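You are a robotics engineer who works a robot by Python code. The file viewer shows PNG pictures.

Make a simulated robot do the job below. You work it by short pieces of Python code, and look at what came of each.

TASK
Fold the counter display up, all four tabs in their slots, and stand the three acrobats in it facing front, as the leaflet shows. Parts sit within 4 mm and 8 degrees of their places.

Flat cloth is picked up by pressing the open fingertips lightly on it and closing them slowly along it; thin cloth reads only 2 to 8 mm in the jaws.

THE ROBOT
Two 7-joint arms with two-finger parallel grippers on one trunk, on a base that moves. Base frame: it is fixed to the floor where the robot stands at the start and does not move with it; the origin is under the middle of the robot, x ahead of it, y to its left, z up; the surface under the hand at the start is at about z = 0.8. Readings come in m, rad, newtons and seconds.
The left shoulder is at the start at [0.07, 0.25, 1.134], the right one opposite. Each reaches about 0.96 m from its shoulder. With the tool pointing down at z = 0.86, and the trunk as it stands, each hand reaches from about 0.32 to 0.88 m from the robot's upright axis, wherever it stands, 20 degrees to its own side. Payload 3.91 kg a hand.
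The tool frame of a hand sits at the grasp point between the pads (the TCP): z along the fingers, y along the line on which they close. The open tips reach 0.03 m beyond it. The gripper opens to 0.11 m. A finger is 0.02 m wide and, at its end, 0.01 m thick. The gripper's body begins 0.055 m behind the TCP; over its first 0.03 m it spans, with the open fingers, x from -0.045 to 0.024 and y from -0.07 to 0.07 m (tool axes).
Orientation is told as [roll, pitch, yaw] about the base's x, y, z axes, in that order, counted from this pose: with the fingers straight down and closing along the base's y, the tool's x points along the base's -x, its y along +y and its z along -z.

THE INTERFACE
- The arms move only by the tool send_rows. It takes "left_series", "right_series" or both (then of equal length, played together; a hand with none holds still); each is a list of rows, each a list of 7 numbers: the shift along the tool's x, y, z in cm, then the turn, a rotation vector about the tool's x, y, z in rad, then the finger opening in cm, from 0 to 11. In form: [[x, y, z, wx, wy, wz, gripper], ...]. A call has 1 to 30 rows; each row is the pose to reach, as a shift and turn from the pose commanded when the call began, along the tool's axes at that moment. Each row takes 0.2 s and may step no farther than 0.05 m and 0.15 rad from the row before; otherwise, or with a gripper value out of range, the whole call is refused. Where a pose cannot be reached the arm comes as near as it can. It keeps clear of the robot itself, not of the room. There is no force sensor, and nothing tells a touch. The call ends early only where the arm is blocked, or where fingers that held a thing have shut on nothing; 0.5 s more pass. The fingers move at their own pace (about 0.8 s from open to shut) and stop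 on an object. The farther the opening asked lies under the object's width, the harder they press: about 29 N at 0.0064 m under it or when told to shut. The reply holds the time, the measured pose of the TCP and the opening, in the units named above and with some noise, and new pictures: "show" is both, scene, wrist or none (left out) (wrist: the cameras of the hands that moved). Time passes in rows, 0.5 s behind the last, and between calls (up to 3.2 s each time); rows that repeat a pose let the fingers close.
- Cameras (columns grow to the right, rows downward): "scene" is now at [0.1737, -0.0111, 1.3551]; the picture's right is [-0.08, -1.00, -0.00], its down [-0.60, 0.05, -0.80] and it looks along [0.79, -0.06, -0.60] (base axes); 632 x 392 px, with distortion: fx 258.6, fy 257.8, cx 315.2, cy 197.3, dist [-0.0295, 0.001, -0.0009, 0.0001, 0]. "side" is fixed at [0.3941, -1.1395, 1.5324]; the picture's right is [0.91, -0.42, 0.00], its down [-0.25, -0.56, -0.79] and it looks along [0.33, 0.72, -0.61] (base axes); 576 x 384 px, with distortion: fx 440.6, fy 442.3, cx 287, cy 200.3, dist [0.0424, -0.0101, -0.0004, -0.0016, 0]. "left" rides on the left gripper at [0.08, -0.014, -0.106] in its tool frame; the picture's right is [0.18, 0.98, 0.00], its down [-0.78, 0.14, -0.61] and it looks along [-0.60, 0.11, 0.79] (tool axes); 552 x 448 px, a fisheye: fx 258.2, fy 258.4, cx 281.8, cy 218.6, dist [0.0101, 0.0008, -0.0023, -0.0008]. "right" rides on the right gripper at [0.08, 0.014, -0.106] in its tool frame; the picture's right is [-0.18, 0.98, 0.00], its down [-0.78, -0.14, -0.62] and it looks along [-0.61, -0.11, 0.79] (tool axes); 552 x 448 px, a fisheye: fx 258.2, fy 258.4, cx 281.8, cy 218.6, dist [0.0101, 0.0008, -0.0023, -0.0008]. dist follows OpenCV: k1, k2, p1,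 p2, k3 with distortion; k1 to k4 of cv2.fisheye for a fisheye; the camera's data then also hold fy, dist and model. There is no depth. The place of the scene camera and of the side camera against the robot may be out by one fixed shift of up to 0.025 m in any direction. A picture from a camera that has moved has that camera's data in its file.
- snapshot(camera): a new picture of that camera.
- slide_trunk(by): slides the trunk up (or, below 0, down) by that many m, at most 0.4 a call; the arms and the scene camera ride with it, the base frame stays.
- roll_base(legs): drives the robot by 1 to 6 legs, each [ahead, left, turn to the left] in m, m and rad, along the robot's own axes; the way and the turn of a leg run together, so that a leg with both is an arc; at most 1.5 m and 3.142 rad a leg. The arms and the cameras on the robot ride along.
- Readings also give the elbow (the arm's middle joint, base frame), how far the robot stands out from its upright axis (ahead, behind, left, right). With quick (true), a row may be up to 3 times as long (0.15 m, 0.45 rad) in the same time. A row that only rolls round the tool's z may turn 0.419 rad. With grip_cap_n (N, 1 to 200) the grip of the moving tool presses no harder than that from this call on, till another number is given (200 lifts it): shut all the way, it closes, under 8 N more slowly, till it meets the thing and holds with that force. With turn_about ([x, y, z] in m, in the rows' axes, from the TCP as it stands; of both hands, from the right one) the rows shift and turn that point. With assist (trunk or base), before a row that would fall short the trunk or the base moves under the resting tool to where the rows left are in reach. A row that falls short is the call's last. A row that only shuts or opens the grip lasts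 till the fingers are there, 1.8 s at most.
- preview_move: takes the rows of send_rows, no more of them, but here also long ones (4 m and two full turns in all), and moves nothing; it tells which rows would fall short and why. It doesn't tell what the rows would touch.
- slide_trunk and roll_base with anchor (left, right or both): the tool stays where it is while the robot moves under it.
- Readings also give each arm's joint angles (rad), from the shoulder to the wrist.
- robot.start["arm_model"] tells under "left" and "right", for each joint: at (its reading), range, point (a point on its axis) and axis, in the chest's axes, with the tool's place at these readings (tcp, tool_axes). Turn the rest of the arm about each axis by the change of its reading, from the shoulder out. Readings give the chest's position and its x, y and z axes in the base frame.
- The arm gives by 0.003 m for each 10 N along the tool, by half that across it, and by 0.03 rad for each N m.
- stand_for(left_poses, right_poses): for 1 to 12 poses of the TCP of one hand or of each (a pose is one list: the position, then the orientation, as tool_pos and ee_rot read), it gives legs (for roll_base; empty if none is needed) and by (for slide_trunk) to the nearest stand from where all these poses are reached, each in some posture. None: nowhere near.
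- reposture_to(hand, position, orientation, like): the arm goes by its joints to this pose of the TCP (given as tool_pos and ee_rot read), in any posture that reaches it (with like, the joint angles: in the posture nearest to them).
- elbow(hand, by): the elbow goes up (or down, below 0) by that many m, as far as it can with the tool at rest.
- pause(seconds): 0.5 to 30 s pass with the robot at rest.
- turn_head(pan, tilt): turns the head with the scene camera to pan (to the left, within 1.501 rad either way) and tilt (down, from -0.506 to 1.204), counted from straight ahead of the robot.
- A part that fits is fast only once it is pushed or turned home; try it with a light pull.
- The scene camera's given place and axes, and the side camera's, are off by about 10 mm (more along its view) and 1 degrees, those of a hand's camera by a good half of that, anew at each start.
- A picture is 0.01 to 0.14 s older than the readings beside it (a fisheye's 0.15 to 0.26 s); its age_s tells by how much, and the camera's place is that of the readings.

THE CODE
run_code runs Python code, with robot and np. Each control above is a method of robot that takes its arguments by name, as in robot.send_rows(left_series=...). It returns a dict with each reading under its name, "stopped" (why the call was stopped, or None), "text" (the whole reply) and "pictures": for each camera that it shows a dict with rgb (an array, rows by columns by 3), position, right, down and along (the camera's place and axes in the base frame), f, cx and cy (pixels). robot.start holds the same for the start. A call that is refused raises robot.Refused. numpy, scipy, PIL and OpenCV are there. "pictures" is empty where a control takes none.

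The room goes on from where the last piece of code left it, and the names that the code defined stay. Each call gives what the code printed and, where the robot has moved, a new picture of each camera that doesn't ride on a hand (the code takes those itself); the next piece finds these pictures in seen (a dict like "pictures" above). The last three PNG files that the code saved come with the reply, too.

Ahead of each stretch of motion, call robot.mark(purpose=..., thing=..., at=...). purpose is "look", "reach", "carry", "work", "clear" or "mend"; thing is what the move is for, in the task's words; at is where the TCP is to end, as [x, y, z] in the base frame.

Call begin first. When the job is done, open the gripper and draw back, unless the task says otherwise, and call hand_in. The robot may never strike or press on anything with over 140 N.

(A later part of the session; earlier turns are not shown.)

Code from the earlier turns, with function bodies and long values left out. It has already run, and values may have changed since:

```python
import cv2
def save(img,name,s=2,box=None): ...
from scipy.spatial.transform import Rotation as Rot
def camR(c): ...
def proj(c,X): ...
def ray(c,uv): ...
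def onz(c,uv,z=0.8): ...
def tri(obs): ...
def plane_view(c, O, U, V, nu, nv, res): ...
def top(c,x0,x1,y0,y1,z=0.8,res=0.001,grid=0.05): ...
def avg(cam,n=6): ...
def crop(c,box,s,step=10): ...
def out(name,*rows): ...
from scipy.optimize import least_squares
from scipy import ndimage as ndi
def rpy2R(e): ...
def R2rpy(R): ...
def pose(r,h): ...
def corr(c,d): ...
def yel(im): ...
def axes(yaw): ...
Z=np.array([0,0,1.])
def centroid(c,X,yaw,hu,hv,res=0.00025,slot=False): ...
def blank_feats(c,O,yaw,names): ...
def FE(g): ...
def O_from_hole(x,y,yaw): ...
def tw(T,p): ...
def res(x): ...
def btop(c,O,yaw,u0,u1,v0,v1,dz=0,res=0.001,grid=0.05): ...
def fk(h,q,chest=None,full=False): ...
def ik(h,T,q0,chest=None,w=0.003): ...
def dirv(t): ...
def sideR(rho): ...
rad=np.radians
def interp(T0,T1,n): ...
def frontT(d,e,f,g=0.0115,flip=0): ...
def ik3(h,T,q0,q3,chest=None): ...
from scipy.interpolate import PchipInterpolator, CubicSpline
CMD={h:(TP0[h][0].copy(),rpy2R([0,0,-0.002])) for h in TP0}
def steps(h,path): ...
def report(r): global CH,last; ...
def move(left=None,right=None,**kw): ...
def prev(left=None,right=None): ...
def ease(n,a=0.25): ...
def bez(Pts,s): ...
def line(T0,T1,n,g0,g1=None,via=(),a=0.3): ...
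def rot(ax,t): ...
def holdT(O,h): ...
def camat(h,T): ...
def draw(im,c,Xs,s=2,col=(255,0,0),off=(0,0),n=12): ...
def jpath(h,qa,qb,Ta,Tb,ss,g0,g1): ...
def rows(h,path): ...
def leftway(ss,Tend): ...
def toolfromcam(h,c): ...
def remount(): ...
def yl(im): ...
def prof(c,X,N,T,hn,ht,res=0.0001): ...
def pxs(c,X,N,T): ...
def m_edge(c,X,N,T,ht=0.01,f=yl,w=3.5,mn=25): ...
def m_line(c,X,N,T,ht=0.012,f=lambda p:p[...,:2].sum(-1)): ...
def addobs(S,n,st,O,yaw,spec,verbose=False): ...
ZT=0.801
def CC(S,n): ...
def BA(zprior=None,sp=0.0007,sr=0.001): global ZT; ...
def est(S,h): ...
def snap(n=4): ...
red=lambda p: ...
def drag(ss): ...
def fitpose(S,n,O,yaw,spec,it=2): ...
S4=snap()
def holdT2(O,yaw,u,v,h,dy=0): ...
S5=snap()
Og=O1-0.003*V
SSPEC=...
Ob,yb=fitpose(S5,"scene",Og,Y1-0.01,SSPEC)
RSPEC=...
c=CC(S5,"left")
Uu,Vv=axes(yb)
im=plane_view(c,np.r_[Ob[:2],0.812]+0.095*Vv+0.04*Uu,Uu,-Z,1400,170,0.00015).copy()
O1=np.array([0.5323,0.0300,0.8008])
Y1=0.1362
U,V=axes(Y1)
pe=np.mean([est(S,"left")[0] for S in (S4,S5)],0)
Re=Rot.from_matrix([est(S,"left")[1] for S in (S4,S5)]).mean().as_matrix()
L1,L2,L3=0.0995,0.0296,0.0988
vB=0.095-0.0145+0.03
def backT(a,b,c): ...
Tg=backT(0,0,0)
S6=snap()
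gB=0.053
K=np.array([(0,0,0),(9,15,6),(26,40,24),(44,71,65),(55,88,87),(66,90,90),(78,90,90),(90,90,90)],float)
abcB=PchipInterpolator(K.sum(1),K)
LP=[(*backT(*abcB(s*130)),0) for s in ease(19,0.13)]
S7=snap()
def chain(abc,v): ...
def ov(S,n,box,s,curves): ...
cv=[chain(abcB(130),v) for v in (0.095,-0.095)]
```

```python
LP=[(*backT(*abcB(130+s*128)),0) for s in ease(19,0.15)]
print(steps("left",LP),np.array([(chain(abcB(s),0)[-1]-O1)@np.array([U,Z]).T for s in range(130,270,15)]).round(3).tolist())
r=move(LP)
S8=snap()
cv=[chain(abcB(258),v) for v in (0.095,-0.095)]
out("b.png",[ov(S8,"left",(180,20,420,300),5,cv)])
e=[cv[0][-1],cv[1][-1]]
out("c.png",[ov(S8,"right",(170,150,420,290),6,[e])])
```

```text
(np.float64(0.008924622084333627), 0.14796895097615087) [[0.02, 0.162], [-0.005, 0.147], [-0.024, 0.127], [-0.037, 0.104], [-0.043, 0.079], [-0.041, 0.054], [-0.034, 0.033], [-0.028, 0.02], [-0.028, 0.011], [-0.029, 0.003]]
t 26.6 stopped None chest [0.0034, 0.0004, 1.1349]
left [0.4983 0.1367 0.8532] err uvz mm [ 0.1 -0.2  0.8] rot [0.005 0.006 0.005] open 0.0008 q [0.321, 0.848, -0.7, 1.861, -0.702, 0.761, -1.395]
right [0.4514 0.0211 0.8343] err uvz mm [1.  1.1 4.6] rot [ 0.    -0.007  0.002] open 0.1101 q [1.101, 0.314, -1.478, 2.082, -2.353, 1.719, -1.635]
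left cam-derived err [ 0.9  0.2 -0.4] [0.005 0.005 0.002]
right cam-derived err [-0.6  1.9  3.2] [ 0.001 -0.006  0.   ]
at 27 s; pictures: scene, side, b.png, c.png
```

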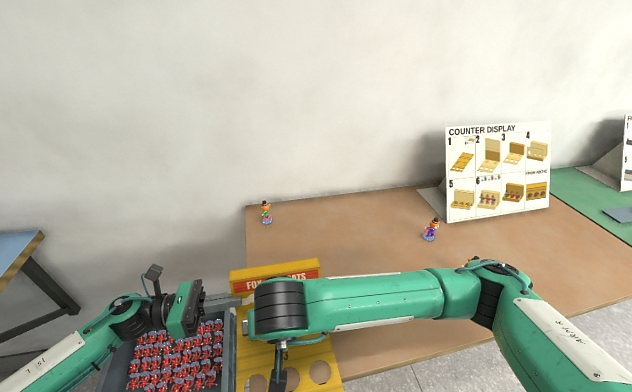

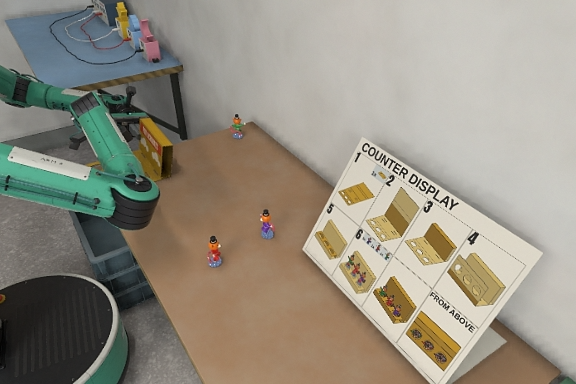

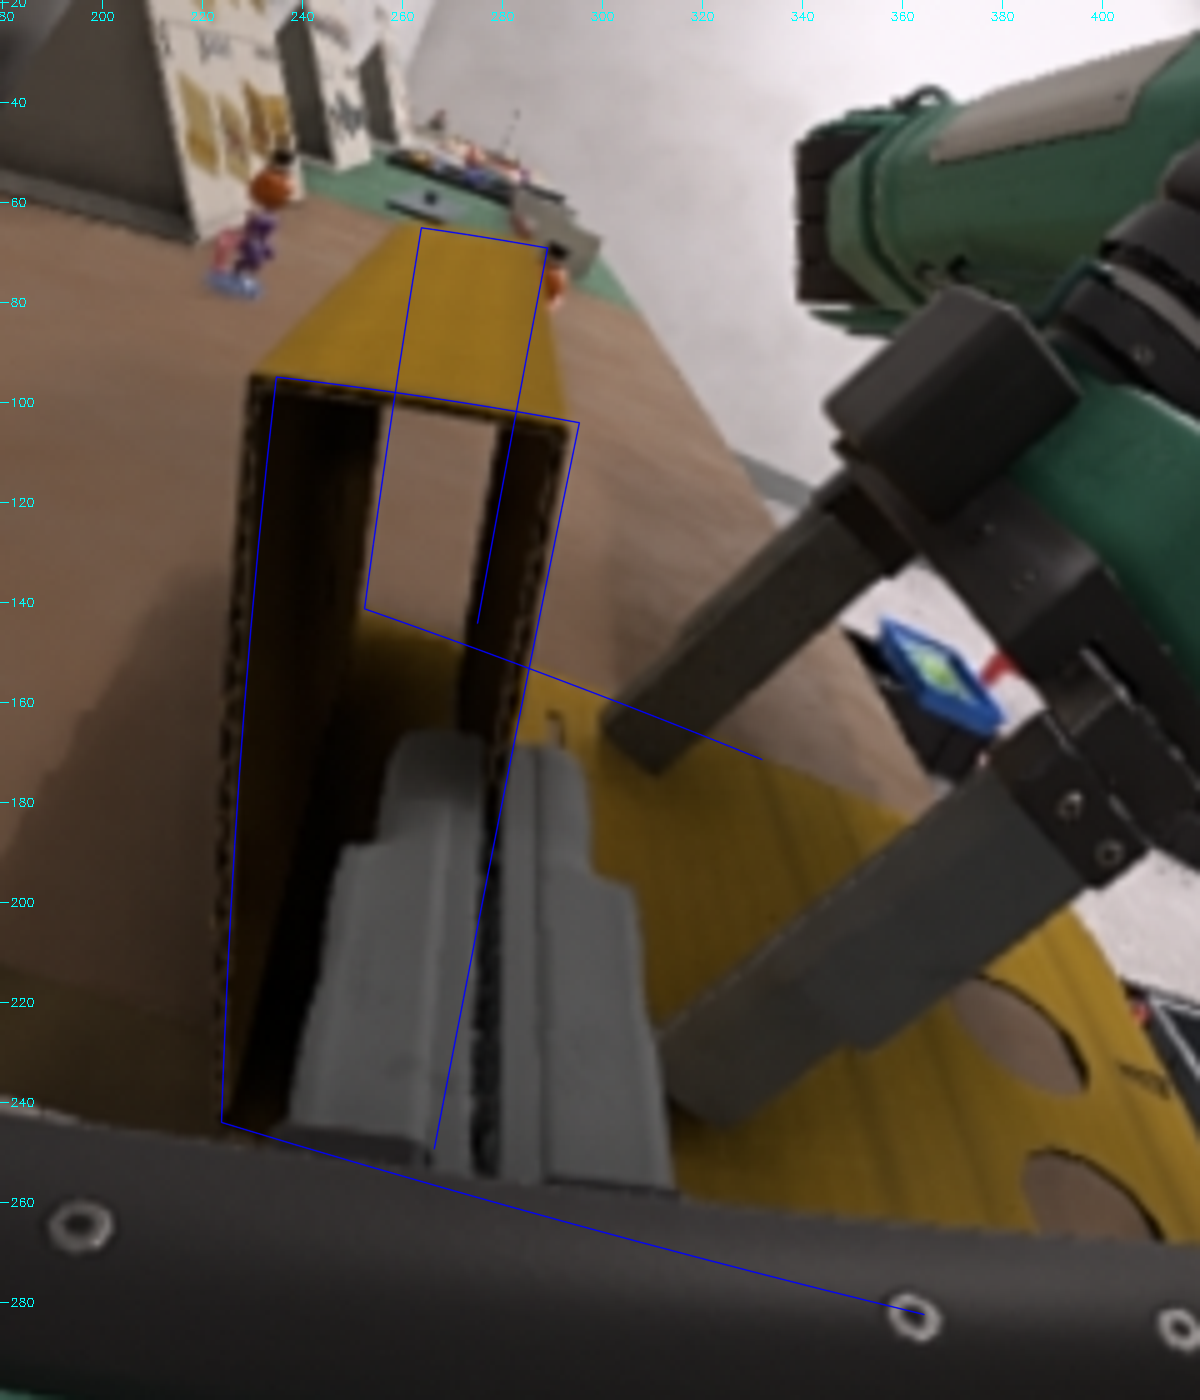

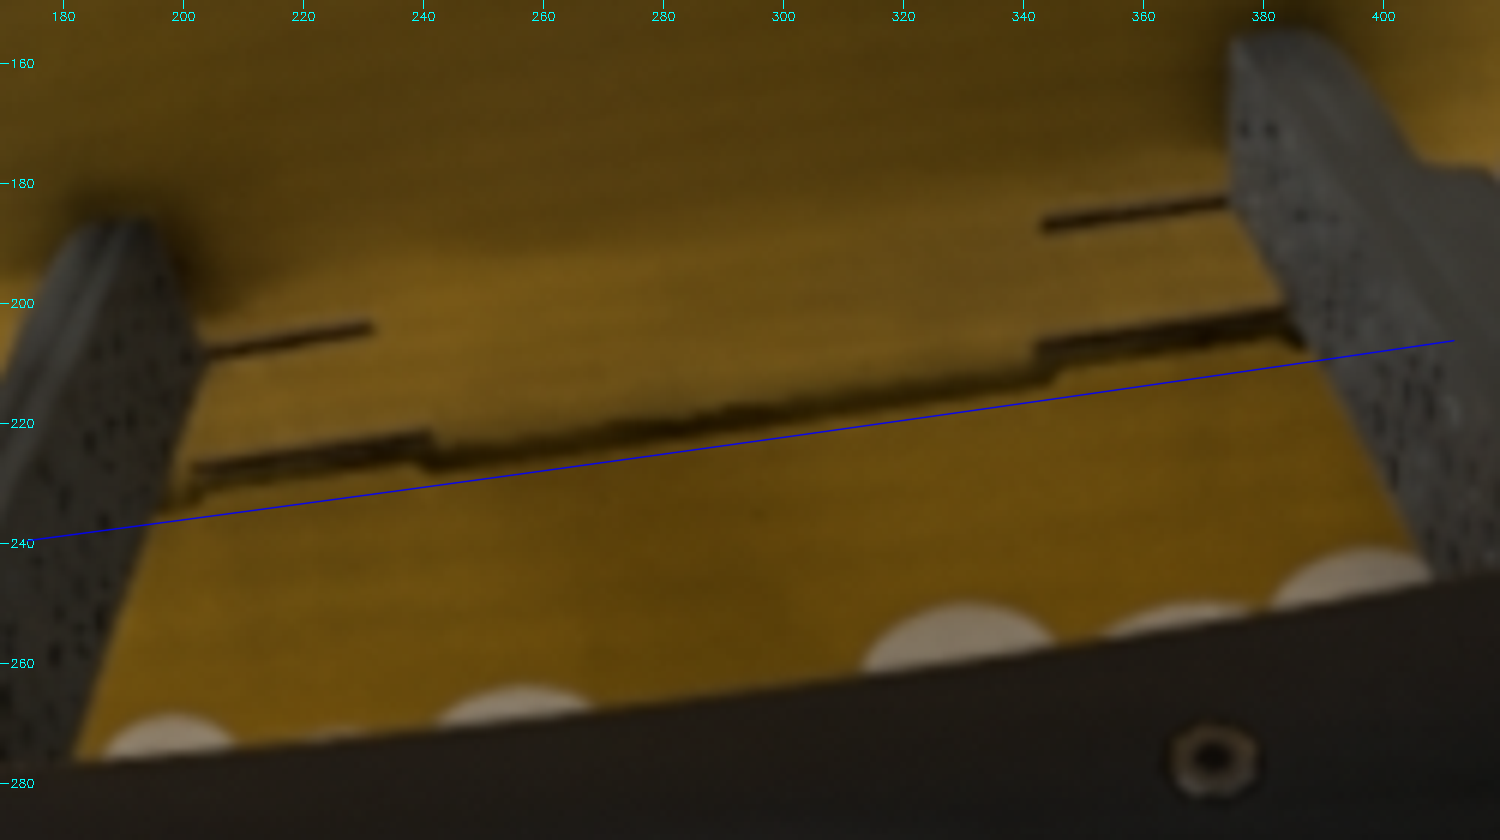

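```python
for n in ("left","right"): S8[n]=avg(n,16)
def gam(im,g=0.55): return (255*(im/255.)**g).astype(np.uint8)
def sideview(c,v,u0,u1,z0,z1,res=0.0001,curves=(),grid=0.01):
    im=gam(plane_view(c,O1+v*V+u0*U+z1*Z,U,-Z,int((u1-u0)/res),int((z1-z0)/res),res)).copy()
    for u in np.arange(np.ceil(u0/grid)*grid,u1,grid):
        q=int(round((u-u0)/res));cv2.line(im,(q,0),(q,12),(0,255,255));cv2.putText(im,"%.0f"%(u*1000),(q-12,24),0,0.4,(0,255,255))
    for z in np.arange(np.ceil(z0/grid)*grid,z1,grid):
        q=int(round((z1-z)/res));cv2.line(im,(0,q),(12,q),(0,255,255));cv2.putText(im,"%.0f"%(z*1000),(14,q+4),0,0.4,(0,255,255))
    for X in curves:
        X=np.array(X)-O1;p=np.c_[(X@U-u0)/res,(z1-X@Z)/res];cv2.polylines(im,[(p*16).astype(np.int32)],False,(0,0,255),1,cv2.LINE_AA,4)
    return im
c=CC(S8,"left")
out("a.png",[sideview(c,0.095,-0.045,0.035,-0.01,0.115,curves=cv[:1]),gam(btop(c,O1,Y1,-0.15,0.02,-0.11,0.11,dz=0.0008,res=0.00025,grid=0.01))])
c=CC(S8,"right")
for v in (0.052,-0.052,0.0):
    s,p=prof(c,O1-0.0003*Z-0.024*U+v*V,U,V,0.012,0.008,res=0.0005)
    print(v,[(round(float(a*1000-24),1),int(b)) for a,b in zip(s,yl(p))])
c5=dict(c);c5["rgb"]=S7["right"]["rgb"]
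s,p=prof(c5,O1-0.0003*Z-0.028*U+0.052*V,U,V,0.005,0.008,res=0.0005);print([(round(float(a*1000-28),1),int(b)) for a,b in zip(s,yl(p))])
print((c["position"]-O1)@np.array([U,V,Z]).T)
out("b.png",[gam(btop(c,O1,Y1,-0.06,0.0,-0.08,0.08,dz=-0.0003,res=0.0001,grid=0.005))])
```

```text
0.052 [(-36.0, 132), (-35.5, 130), (-35.0, 128), (-34.5, 124), (-34.0, 118), (-33.5, 111), (-33.0, 103), (-32.5, 94), (-32.0, 84), (-31.5, 74), (-31.0, 65), (-30.5, 58), (-30.0, 52), (-29.5, 48), (-29.0, 46), (-28.5, 46), (-28.0, 47), (-27.5, 50), (-27.0, 54), (-26.5, 58), (-26.0, 64), (-25.5, 70), (-25.0, 77), (-24.5, 85), (-24.0, 93), (-23.5, 101), (-23.0, 108), (-22.5, 116), (-22.0, 122), (-21.5, 127), (-21.0, 132), (-20.5, 135), (-20.0, 137), (-19.5, 138), (-19.0, 139), (-18.5, 139), (-18.0, 139), (-17.5, 139), (-17.0, 139), (-16.5, 139), (-16.0, 138), (-15.5, 138), (-15.0, 138), (-14.5, 139), (-14.0, 139), (-13.5, 140), (-13.0, 140), (-12.5, 141), (-12.0, 141)]
-0.052 [(-36.0, 140), (-35.5, 139), (-35.0, 137), (-34.5, 133), (-34.0, 129), (-33.5, 124), (-33.0, 117), (-32.5, 108), (-32.0, 99), (-31.5, 89), (-31.0, 79), (-30.5, 70), (-30.0, 62), (-29.5, 56), (-29.0, 51), (-28.5, 48), (-28.0, 47), (-27.5, 48), (-27.0, 50), (-26.5, 53), (-26.0, 57), (-25.5, 61), (-25.0, 67), (-24.5, 73), (-24.0, 81), (-23.5, 88), (-23.0, 96), (-22.5, 103), (-22.0, 110), (-21.5, 116), (-21.0, 121), (-20.5, 125), (-20.0, 128), (-19.5, 131), (-19.0, 132), (-18.5, 133), (-18.0, 134), (-17.5, 134), (-17.0, 134), (-16.5, 134), (-16.0, 134), (-15.5, 134), (-15.0, 134), (-14.5, 134), (-14.0, 135), (-13.5, 135), (-13.0, 135), (-12.5, 136), (-12.0, 137)]
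0.0 [(-36.0, 142), (-35.5, 141), (-35.0, 140), (-34.5, 139), (-34.0, 138), (-33.5, 137), (-33.0, 135), (-32.5, 134), (-32.0, 132), (-31.5, 130), (-31.0, 128), (-30.5, 126), (-30.0, 124), (-29.5, 122), (-29.0, 119), (-28.5, 115), (-28.0, 111), (-27.5, 107), (-27.0, 101), (-26.5, 95), (-26.0, 89), (-25.5, 83), (-25.0, 77), (-24.5, 72), (-24.0, 67), (-23.5, 62), (-23.0, 59), (-22.5, 57), (-22.0, 58), (-21.5, 62), (-21.0, 68), (-20.5, 76), (-20.0, 84), (-19.5, 92), (-19.0, 100), (-18.5, 107), (-18.0, 113), (-17.5, 118), (-17.0, 122), (-16.5, 126), (-16.0, 128), (-15.5, 129), (-15.0, 130), (-14.5, 131), (-14.0, 131), (-13.5, 132), (-13.0, 132), (-12.5, 132), (-12.0, 133)]
[(-33.0, 134), (-32.5, 123), (-32.0, 113), (-31.5, 104), (-31.0, 97), (-30.5, 94), (-30.0, 94), (-29.5, 98), (-29.0, 105), (-28.5, 114), (-28.0, 125), (-27.5, 135), (-27.0, 145), (-26.5, 153), (-26.0, 160), (-25.5, 165), (-25.0, 168), (-24.5, 170), (-24.0, 172), (-23.5, 172), (-23.0, 173)]
[-0.1921  0.0115  0.1025]
at 27 s; pictures: a.png, b.png
```

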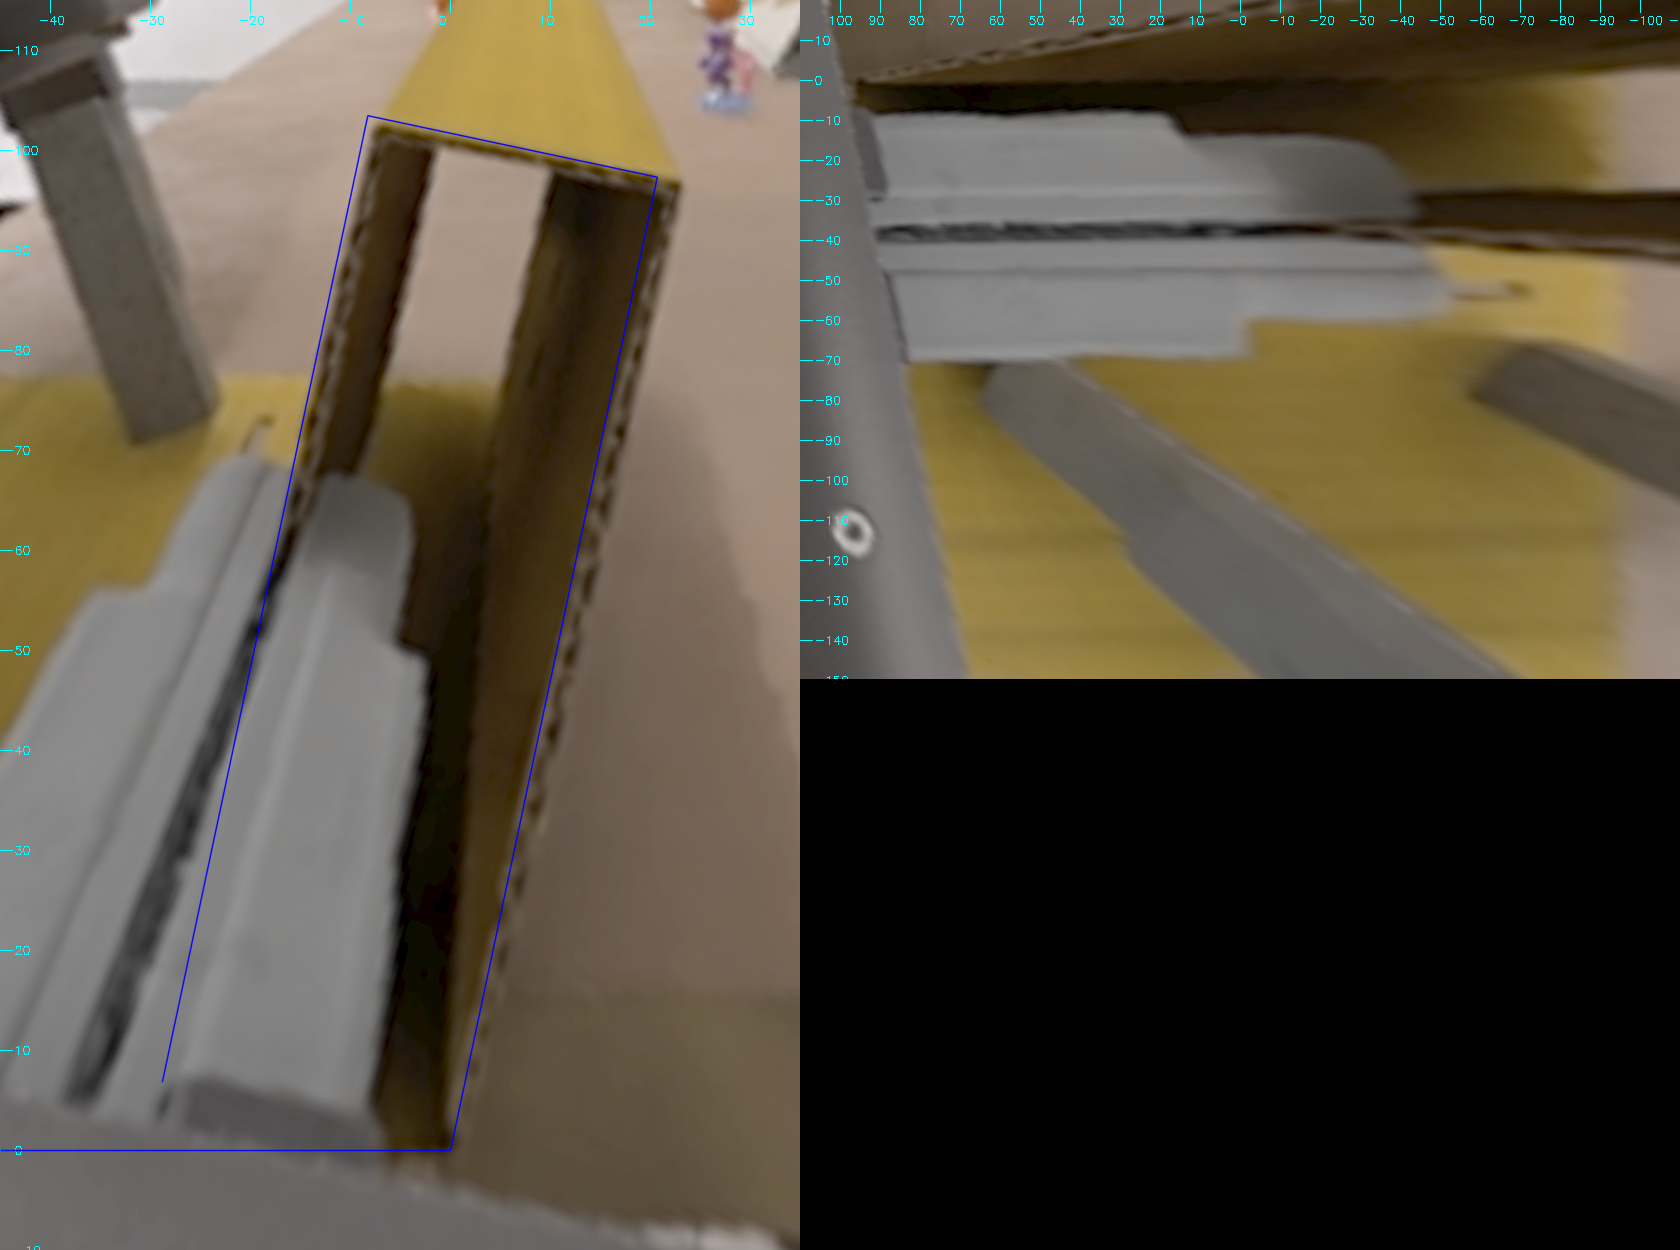

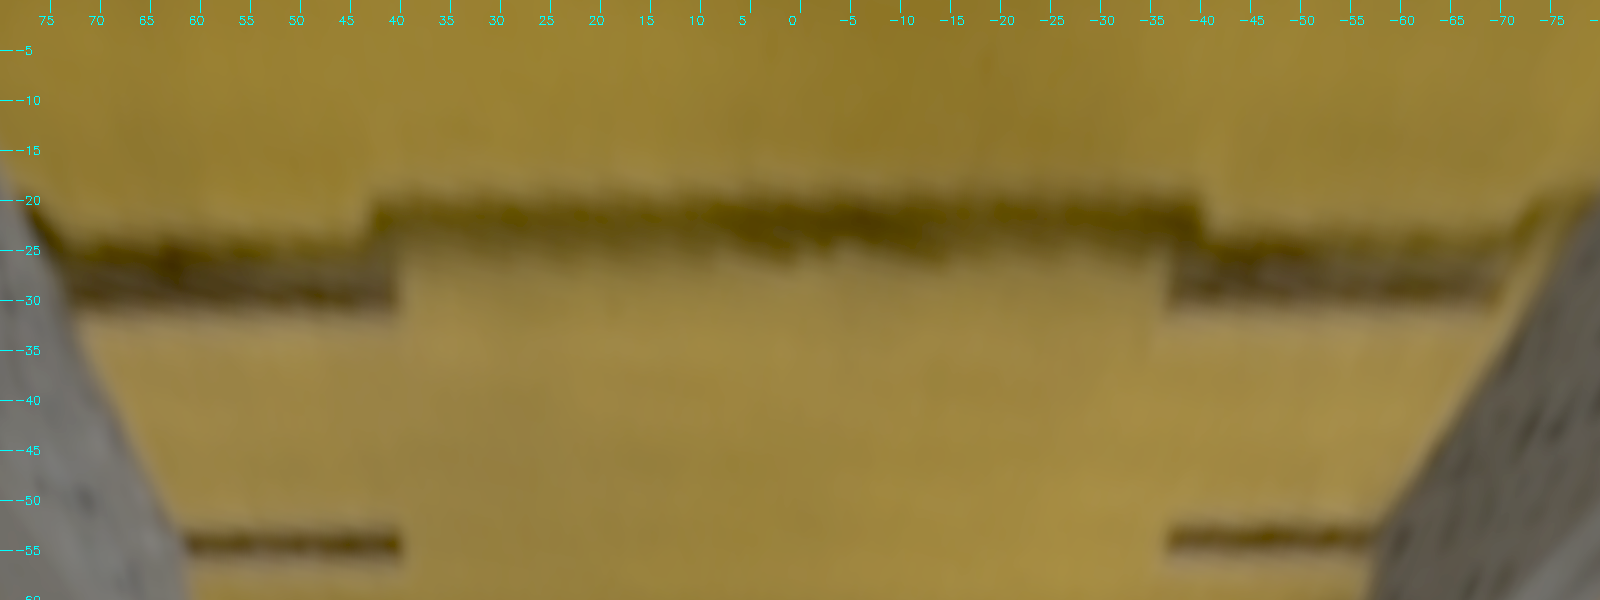

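```python
off=-0.0005*U
LP=[(backT(a,90,90)[0]+off,backT(a,90,90)[1],0) for a in (79.5,82,84.5,87,89,90)]
Tf=LP[-1]
LP+=[(Tf[0]-d*Z,Tf[1],0) for d in (0.001,0.0018)]
r=move(LP)
S9=snap(10)
cv=[chain((90,90,90),v) for v in (0.095,-0.095)]
out("a.png",[sideview(CC(S9,"left"),0.095,-0.05,0.02,-0.01,0.115,curves=cv[:1]),gam(ov(S9,"left",(180,20,420,300),4,[]))])
out("b.png",[gam(btop(CC(S9,"right"),O1,Y1,-0.06,0.0,-0.08,0.08,dz=-0.0003,res=0.0001,grid=0.005))],[gam(ov(S9,"right",(170,150,420,290),6,[]))])
```

```text
t 28.5 stopped None chest [0.003, 0.0014, 1.135]
left [0.4871 0.135  0.8476] err uvz mm [-0.4 -0.3  2.1] rot [0.006 0.005 0.004] open 0.0008 q [0.262, 0.831, -0.648, 1.88, -0.752, 0.771, -1.585]
right [0.4514 0.0211 0.8343] err uvz mm [1.  1.1 4.6] rot [ 0.    -0.007  0.002] open 0.1101 q [1.101, 0.314, -1.478, 2.08, -2.354, 1.717, -1.635]
left cam-derived err [ 0.  -0.3  2.6] [0.002 0.003 0.004]
right cam-derived err [-0.7  1.9  3.3] [ 0.001 -0.006  0.001]
at 29 s; pictures: scene, side, a.png, b.png
```

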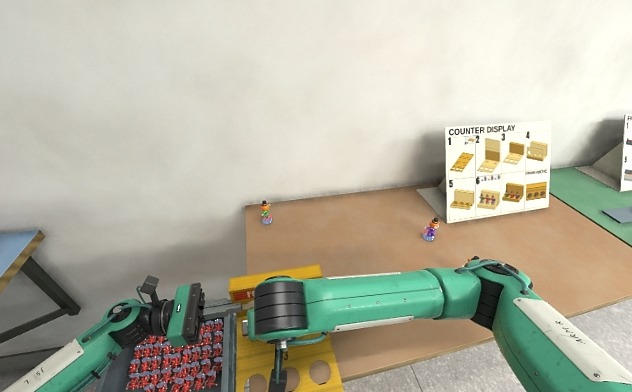

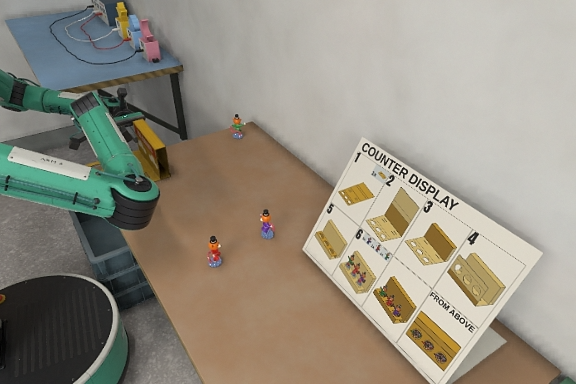

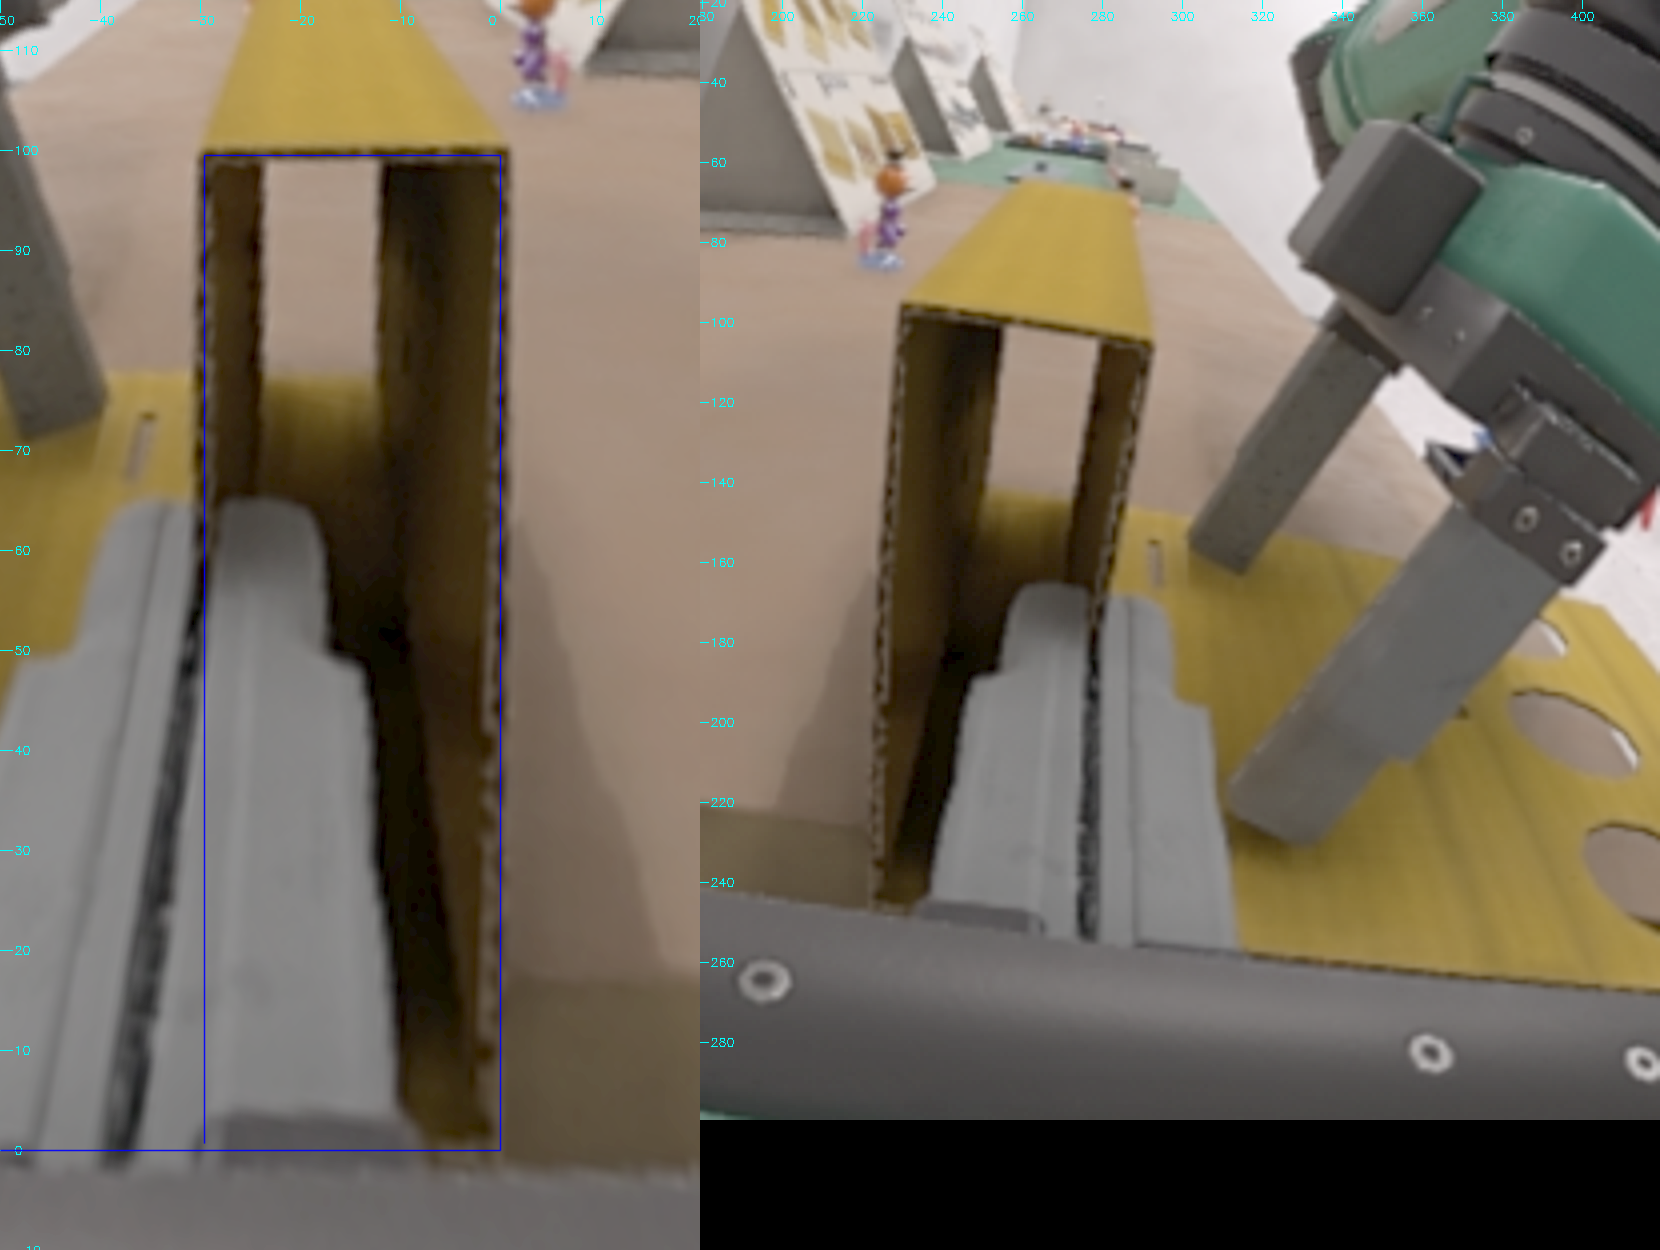

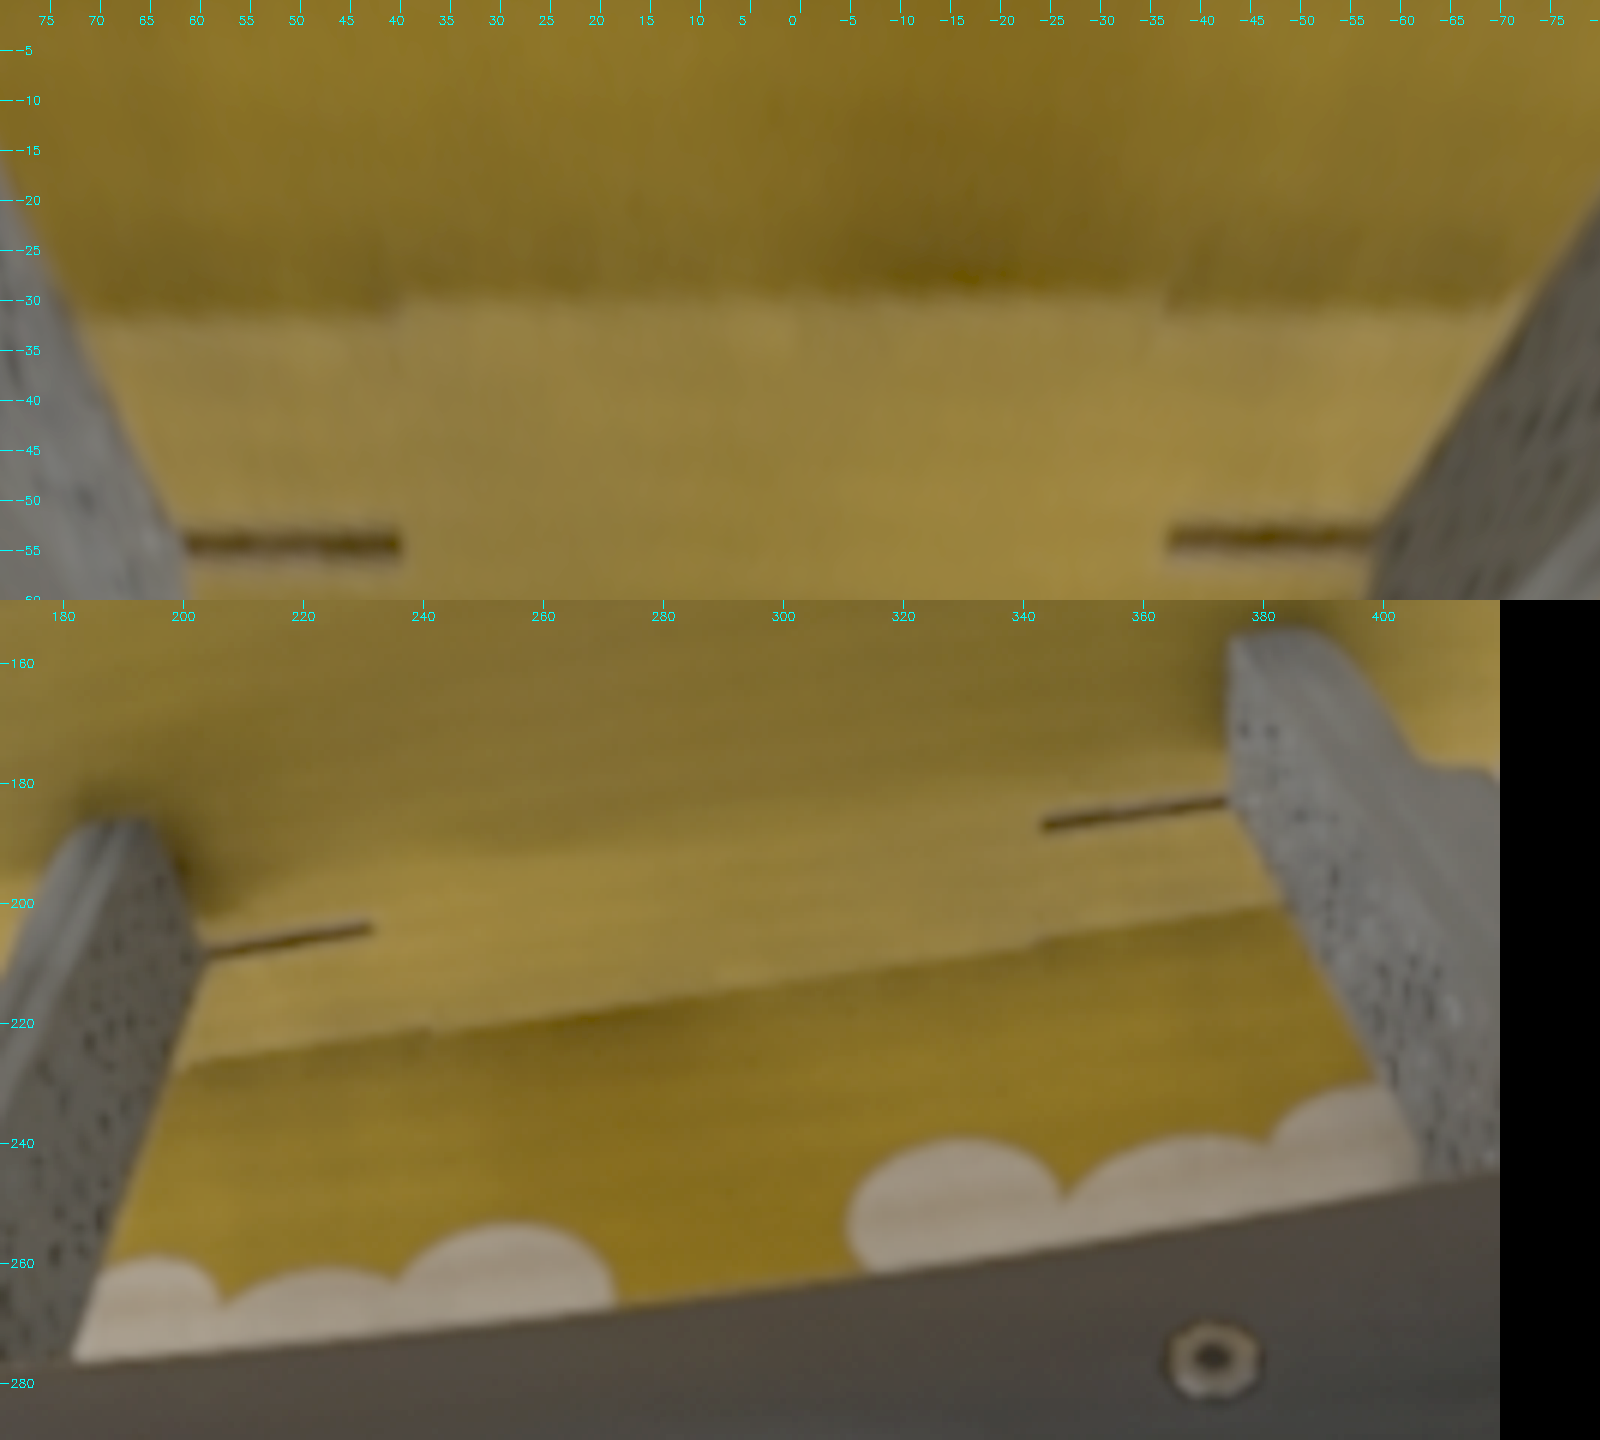

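```python
p,R=CMD["left"]
LP=[(p+d*Z,R,0) for d in (0.0018,0.0033)]
robot.mark(purpose="work",thing="counter display, back tabs",at=list(LP[-1][0]))
r=move(LP)
S10=snap(10)
def shift(a,b,box):
    A=cv2.GaussianBlur(a["rgb"].astype(np.float32).sum(-1),(0,0),0.8);B=cv2.GaussianBlur(b["rgb"].astype(np.float32).sum(-1),(0,0),0.8)
    yy,xx=np.mgrid[box[1]:box[3],box[0]:box[2]];t=A[yy,xx];t=(t-t.mean())/t.std()
    def f(d):
        w=ndi.map_coordinates(B.astype(float),[yy+d[1],xx+d[0]],order=3);return ((w-w.mean())/w.std()-t).ravel()
    return least_squares(f,[0.01,0.01],diff_step=None).x.round(2)
print("clouds",shift(S9["right"],S10["right"],(300,230,380,250)),shift(S9["right"],S10["right"],(195,246,275,263)),"slots",shift(S9["right"],S10["right"],(335,178,368,192)),shift(S9["right"],S10["right"],(210,199,240,213)),"3",shift(S9["right"],S10["right"],(245,80,285,122)))
print("left cam: top",shift(S9["left"],S10["left"],(222,88,300,112)),"far slot",shift(S9["left"],S10["left"],(287,143,299,166)),"r finger",shift(S9["left"],S10["left"],(335,165,380,200)))
out("b.png",[gam(btop(CC(S10,"right"),O1,Y1,-0.06,0.0,-0.08,0.08,dz=-0.0003,res=0.0001,grid=0.005))],[gam(ov(S10,"right",(170,150,420,290),6,[]))])
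```

```text
t 29.4 stopped None chest [0.0035, 0.0015, 1.1348]
left [0.4868 0.1337 0.8501] err uvz mm [-0.9 -1.6  1.3] rot [0.005 0.008 0.005] open 0.0008 q [0.262, 0.833, -0.648, 1.885, -0.752, 0.768, -1.58]
right [0.4514 0.0211 0.8345] err uvz mm [1.  1.1 4.8] rot [ 0.    -0.005  0.002] open 0.1101 q [1.101, 0.314, -1.478, 2.082, -2.353, 1.719, -1.635]
left cam-derived err [ 1.5 -1.1  0.3] [0.002 0.008 0.004]
right cam-derived err [-0.6  1.9  3.4] [ 0.001 -0.005  0.001]
clouds [ 0.04 -0.21] [-0.2  -0.16] slots [0.15 0.1 ] [0.03 0.07] 3 [-0.01 -0.05]
left cam: top [ 0.06 -0.07] far slot [-0.03  0.05] r finger [-0.45  0.01]
at 29 s; pictures: scene, side, b.png
```

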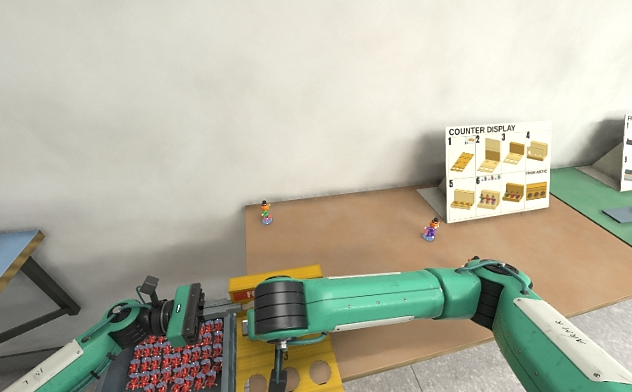

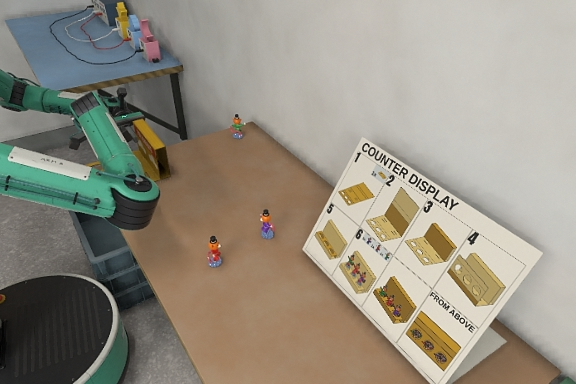

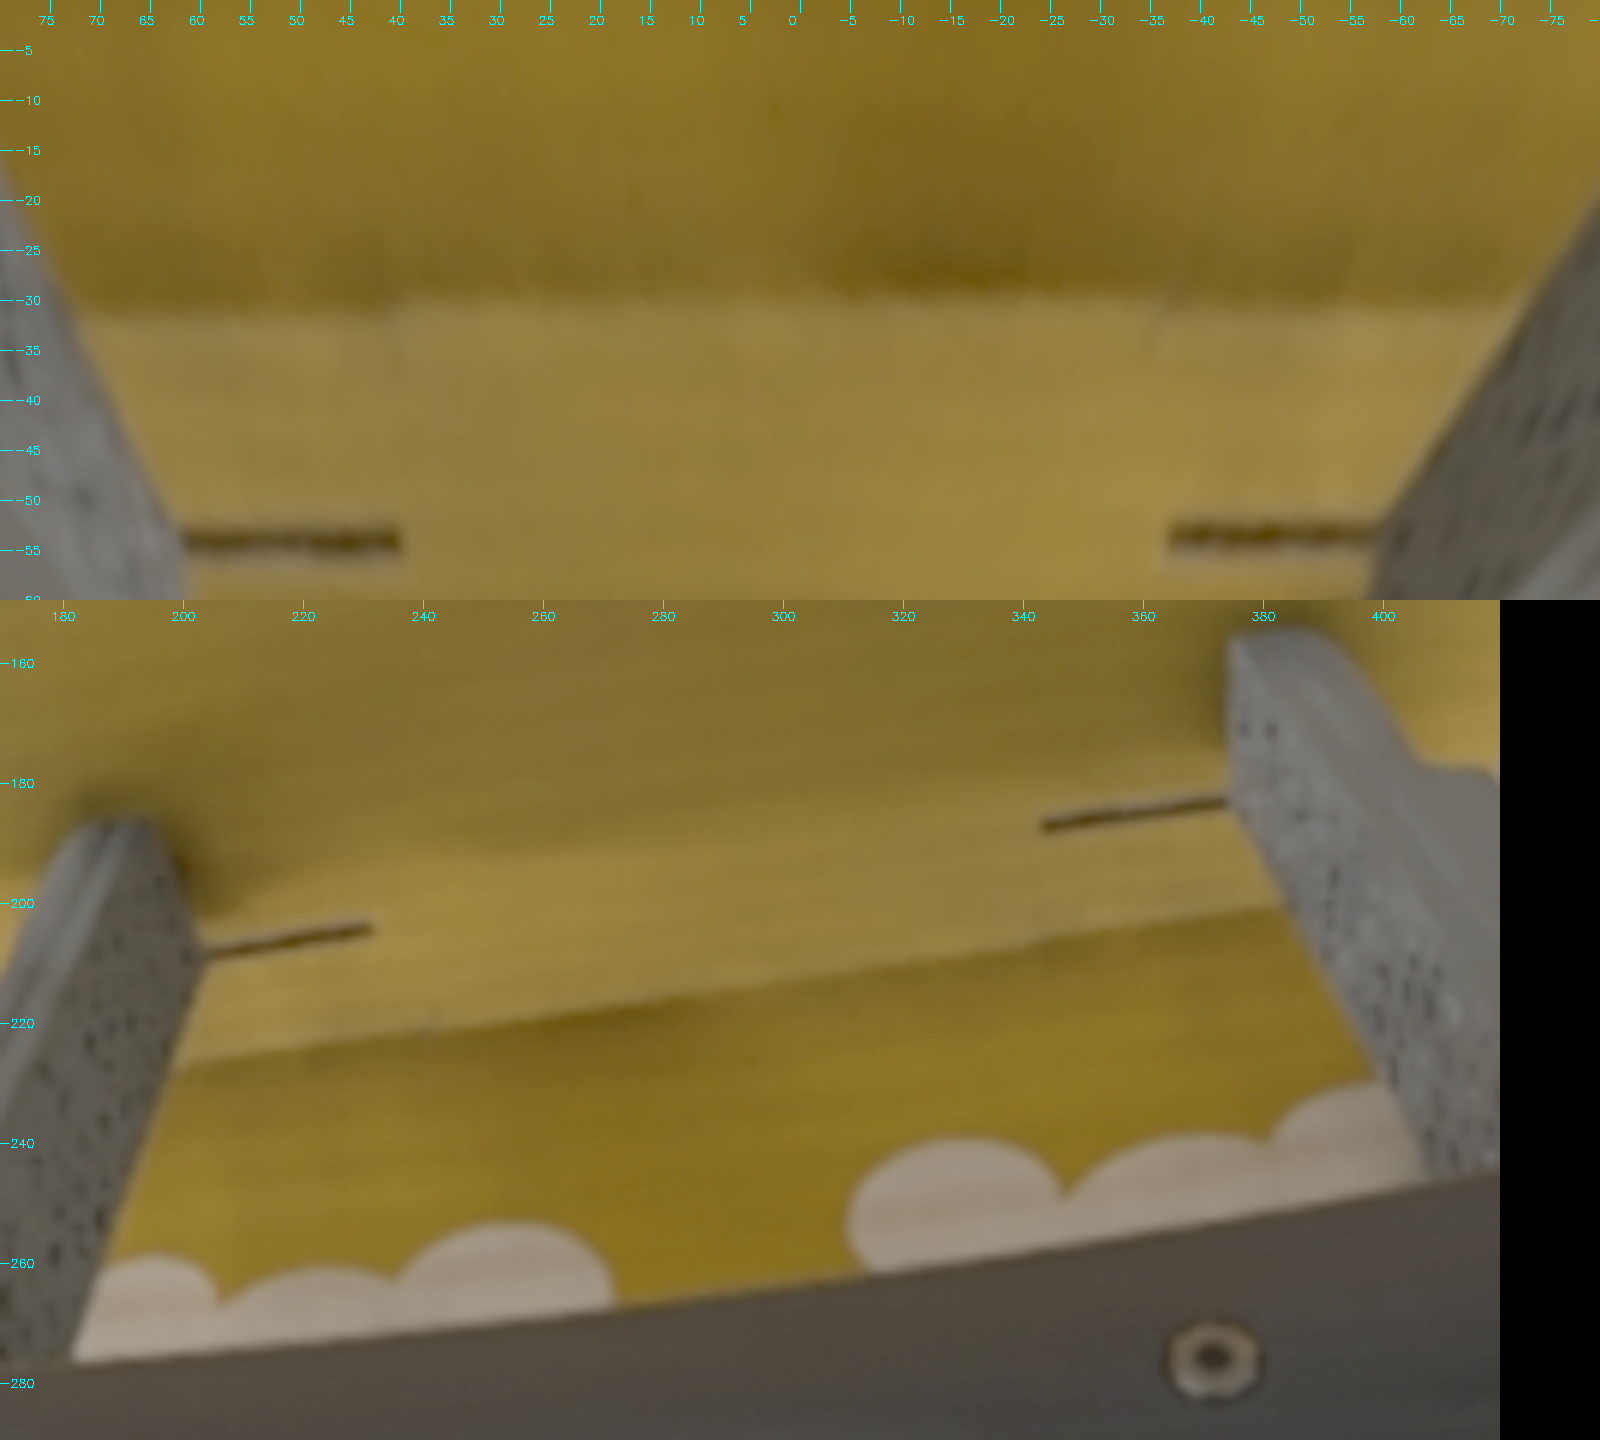

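```python
p,R=CMD["left"]
r=move([(p+0.0012*Z,R,0)])
S11=snap(10)
def cmpS(a,b):
    print("clouds",shift(a["right"],b["right"],(300,230,380,250)),shift(a["right"],b["right"],(195,246,275,263)),"slots",shift(a["right"],b["right"],(335,178,368,192)),shift(a["right"],b["right"],(210,199,240,213)),"3",shift(a["right"],b["right"],(245,80,285,122)))
    print("left cam: top",shift(a["left"],b["left"],(222,88,300,112)),"far slot",shift(a["left"],b["left"],(287,143,299,166)),"r finger",shift(a["left"],b["left"],(335,165,380,200)))
cmpS(S9,S11)
for S in (S8,S9,S10,S11): print(fk("left",S["r"]["left_joint angles"])[0],S["cmd"]["left"][0])
out("b.png",[gam(btop(CC(S11,"right"),O1,Y1,-0.06,0.0,-0.08,0.08,dz=-0.0003,res=0.0001,grid=0.005))],[gam(ov(S11,"right",(170,150,420,290),6,[]))])
```

```text
t 29.8 stopped None chest [0.0033, 0.0015, 1.1349]
left [0.4885 0.1345 0.85  ] err uvz mm [ 0.9 -1.   0. ] rot [0.005 0.011 0.005] open 0.0008 q [0.265, 0.834, -0.648, 1.887, -0.752, 0.768, -1.574]
right [0.4499 0.0218 0.8336] err uvz mm [-0.4  2.   3.9] rot [ 0.    -0.007 -0.   ] open 0.1101 q [1.103, 0.314, -1.477, 2.082, -2.353, 1.719, -1.634]
left cam-derived err [0.3 0.9 0.2] [0.005 0.008 0.004]
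right cam-derived err [0.3 1.8 4.4] [ 0.    -0.005  0.001]
clouds [0.22 0.7 ] [-0.2   0.74] slots [0.25 0.14] [0.26 0.14] 3 [-0.01 -0.36]
left cam: top [-0.17 -0.05] far slot [-0.31  0.25] r finger [-1.11  0.85]
[0.4948 0.1372 0.8556] [0.4982 0.1369 0.8524]
[0.4848 0.1366 0.85  ] [0.4875 0.1354 0.8455]
[0.4841 0.1363 0.8516] [0.4875 0.1354 0.8488]
[0.4844 0.1362 0.8534] [0.4875 0.1354 0.85  ]
at 30 s; pictures: scene, side, b.png
```

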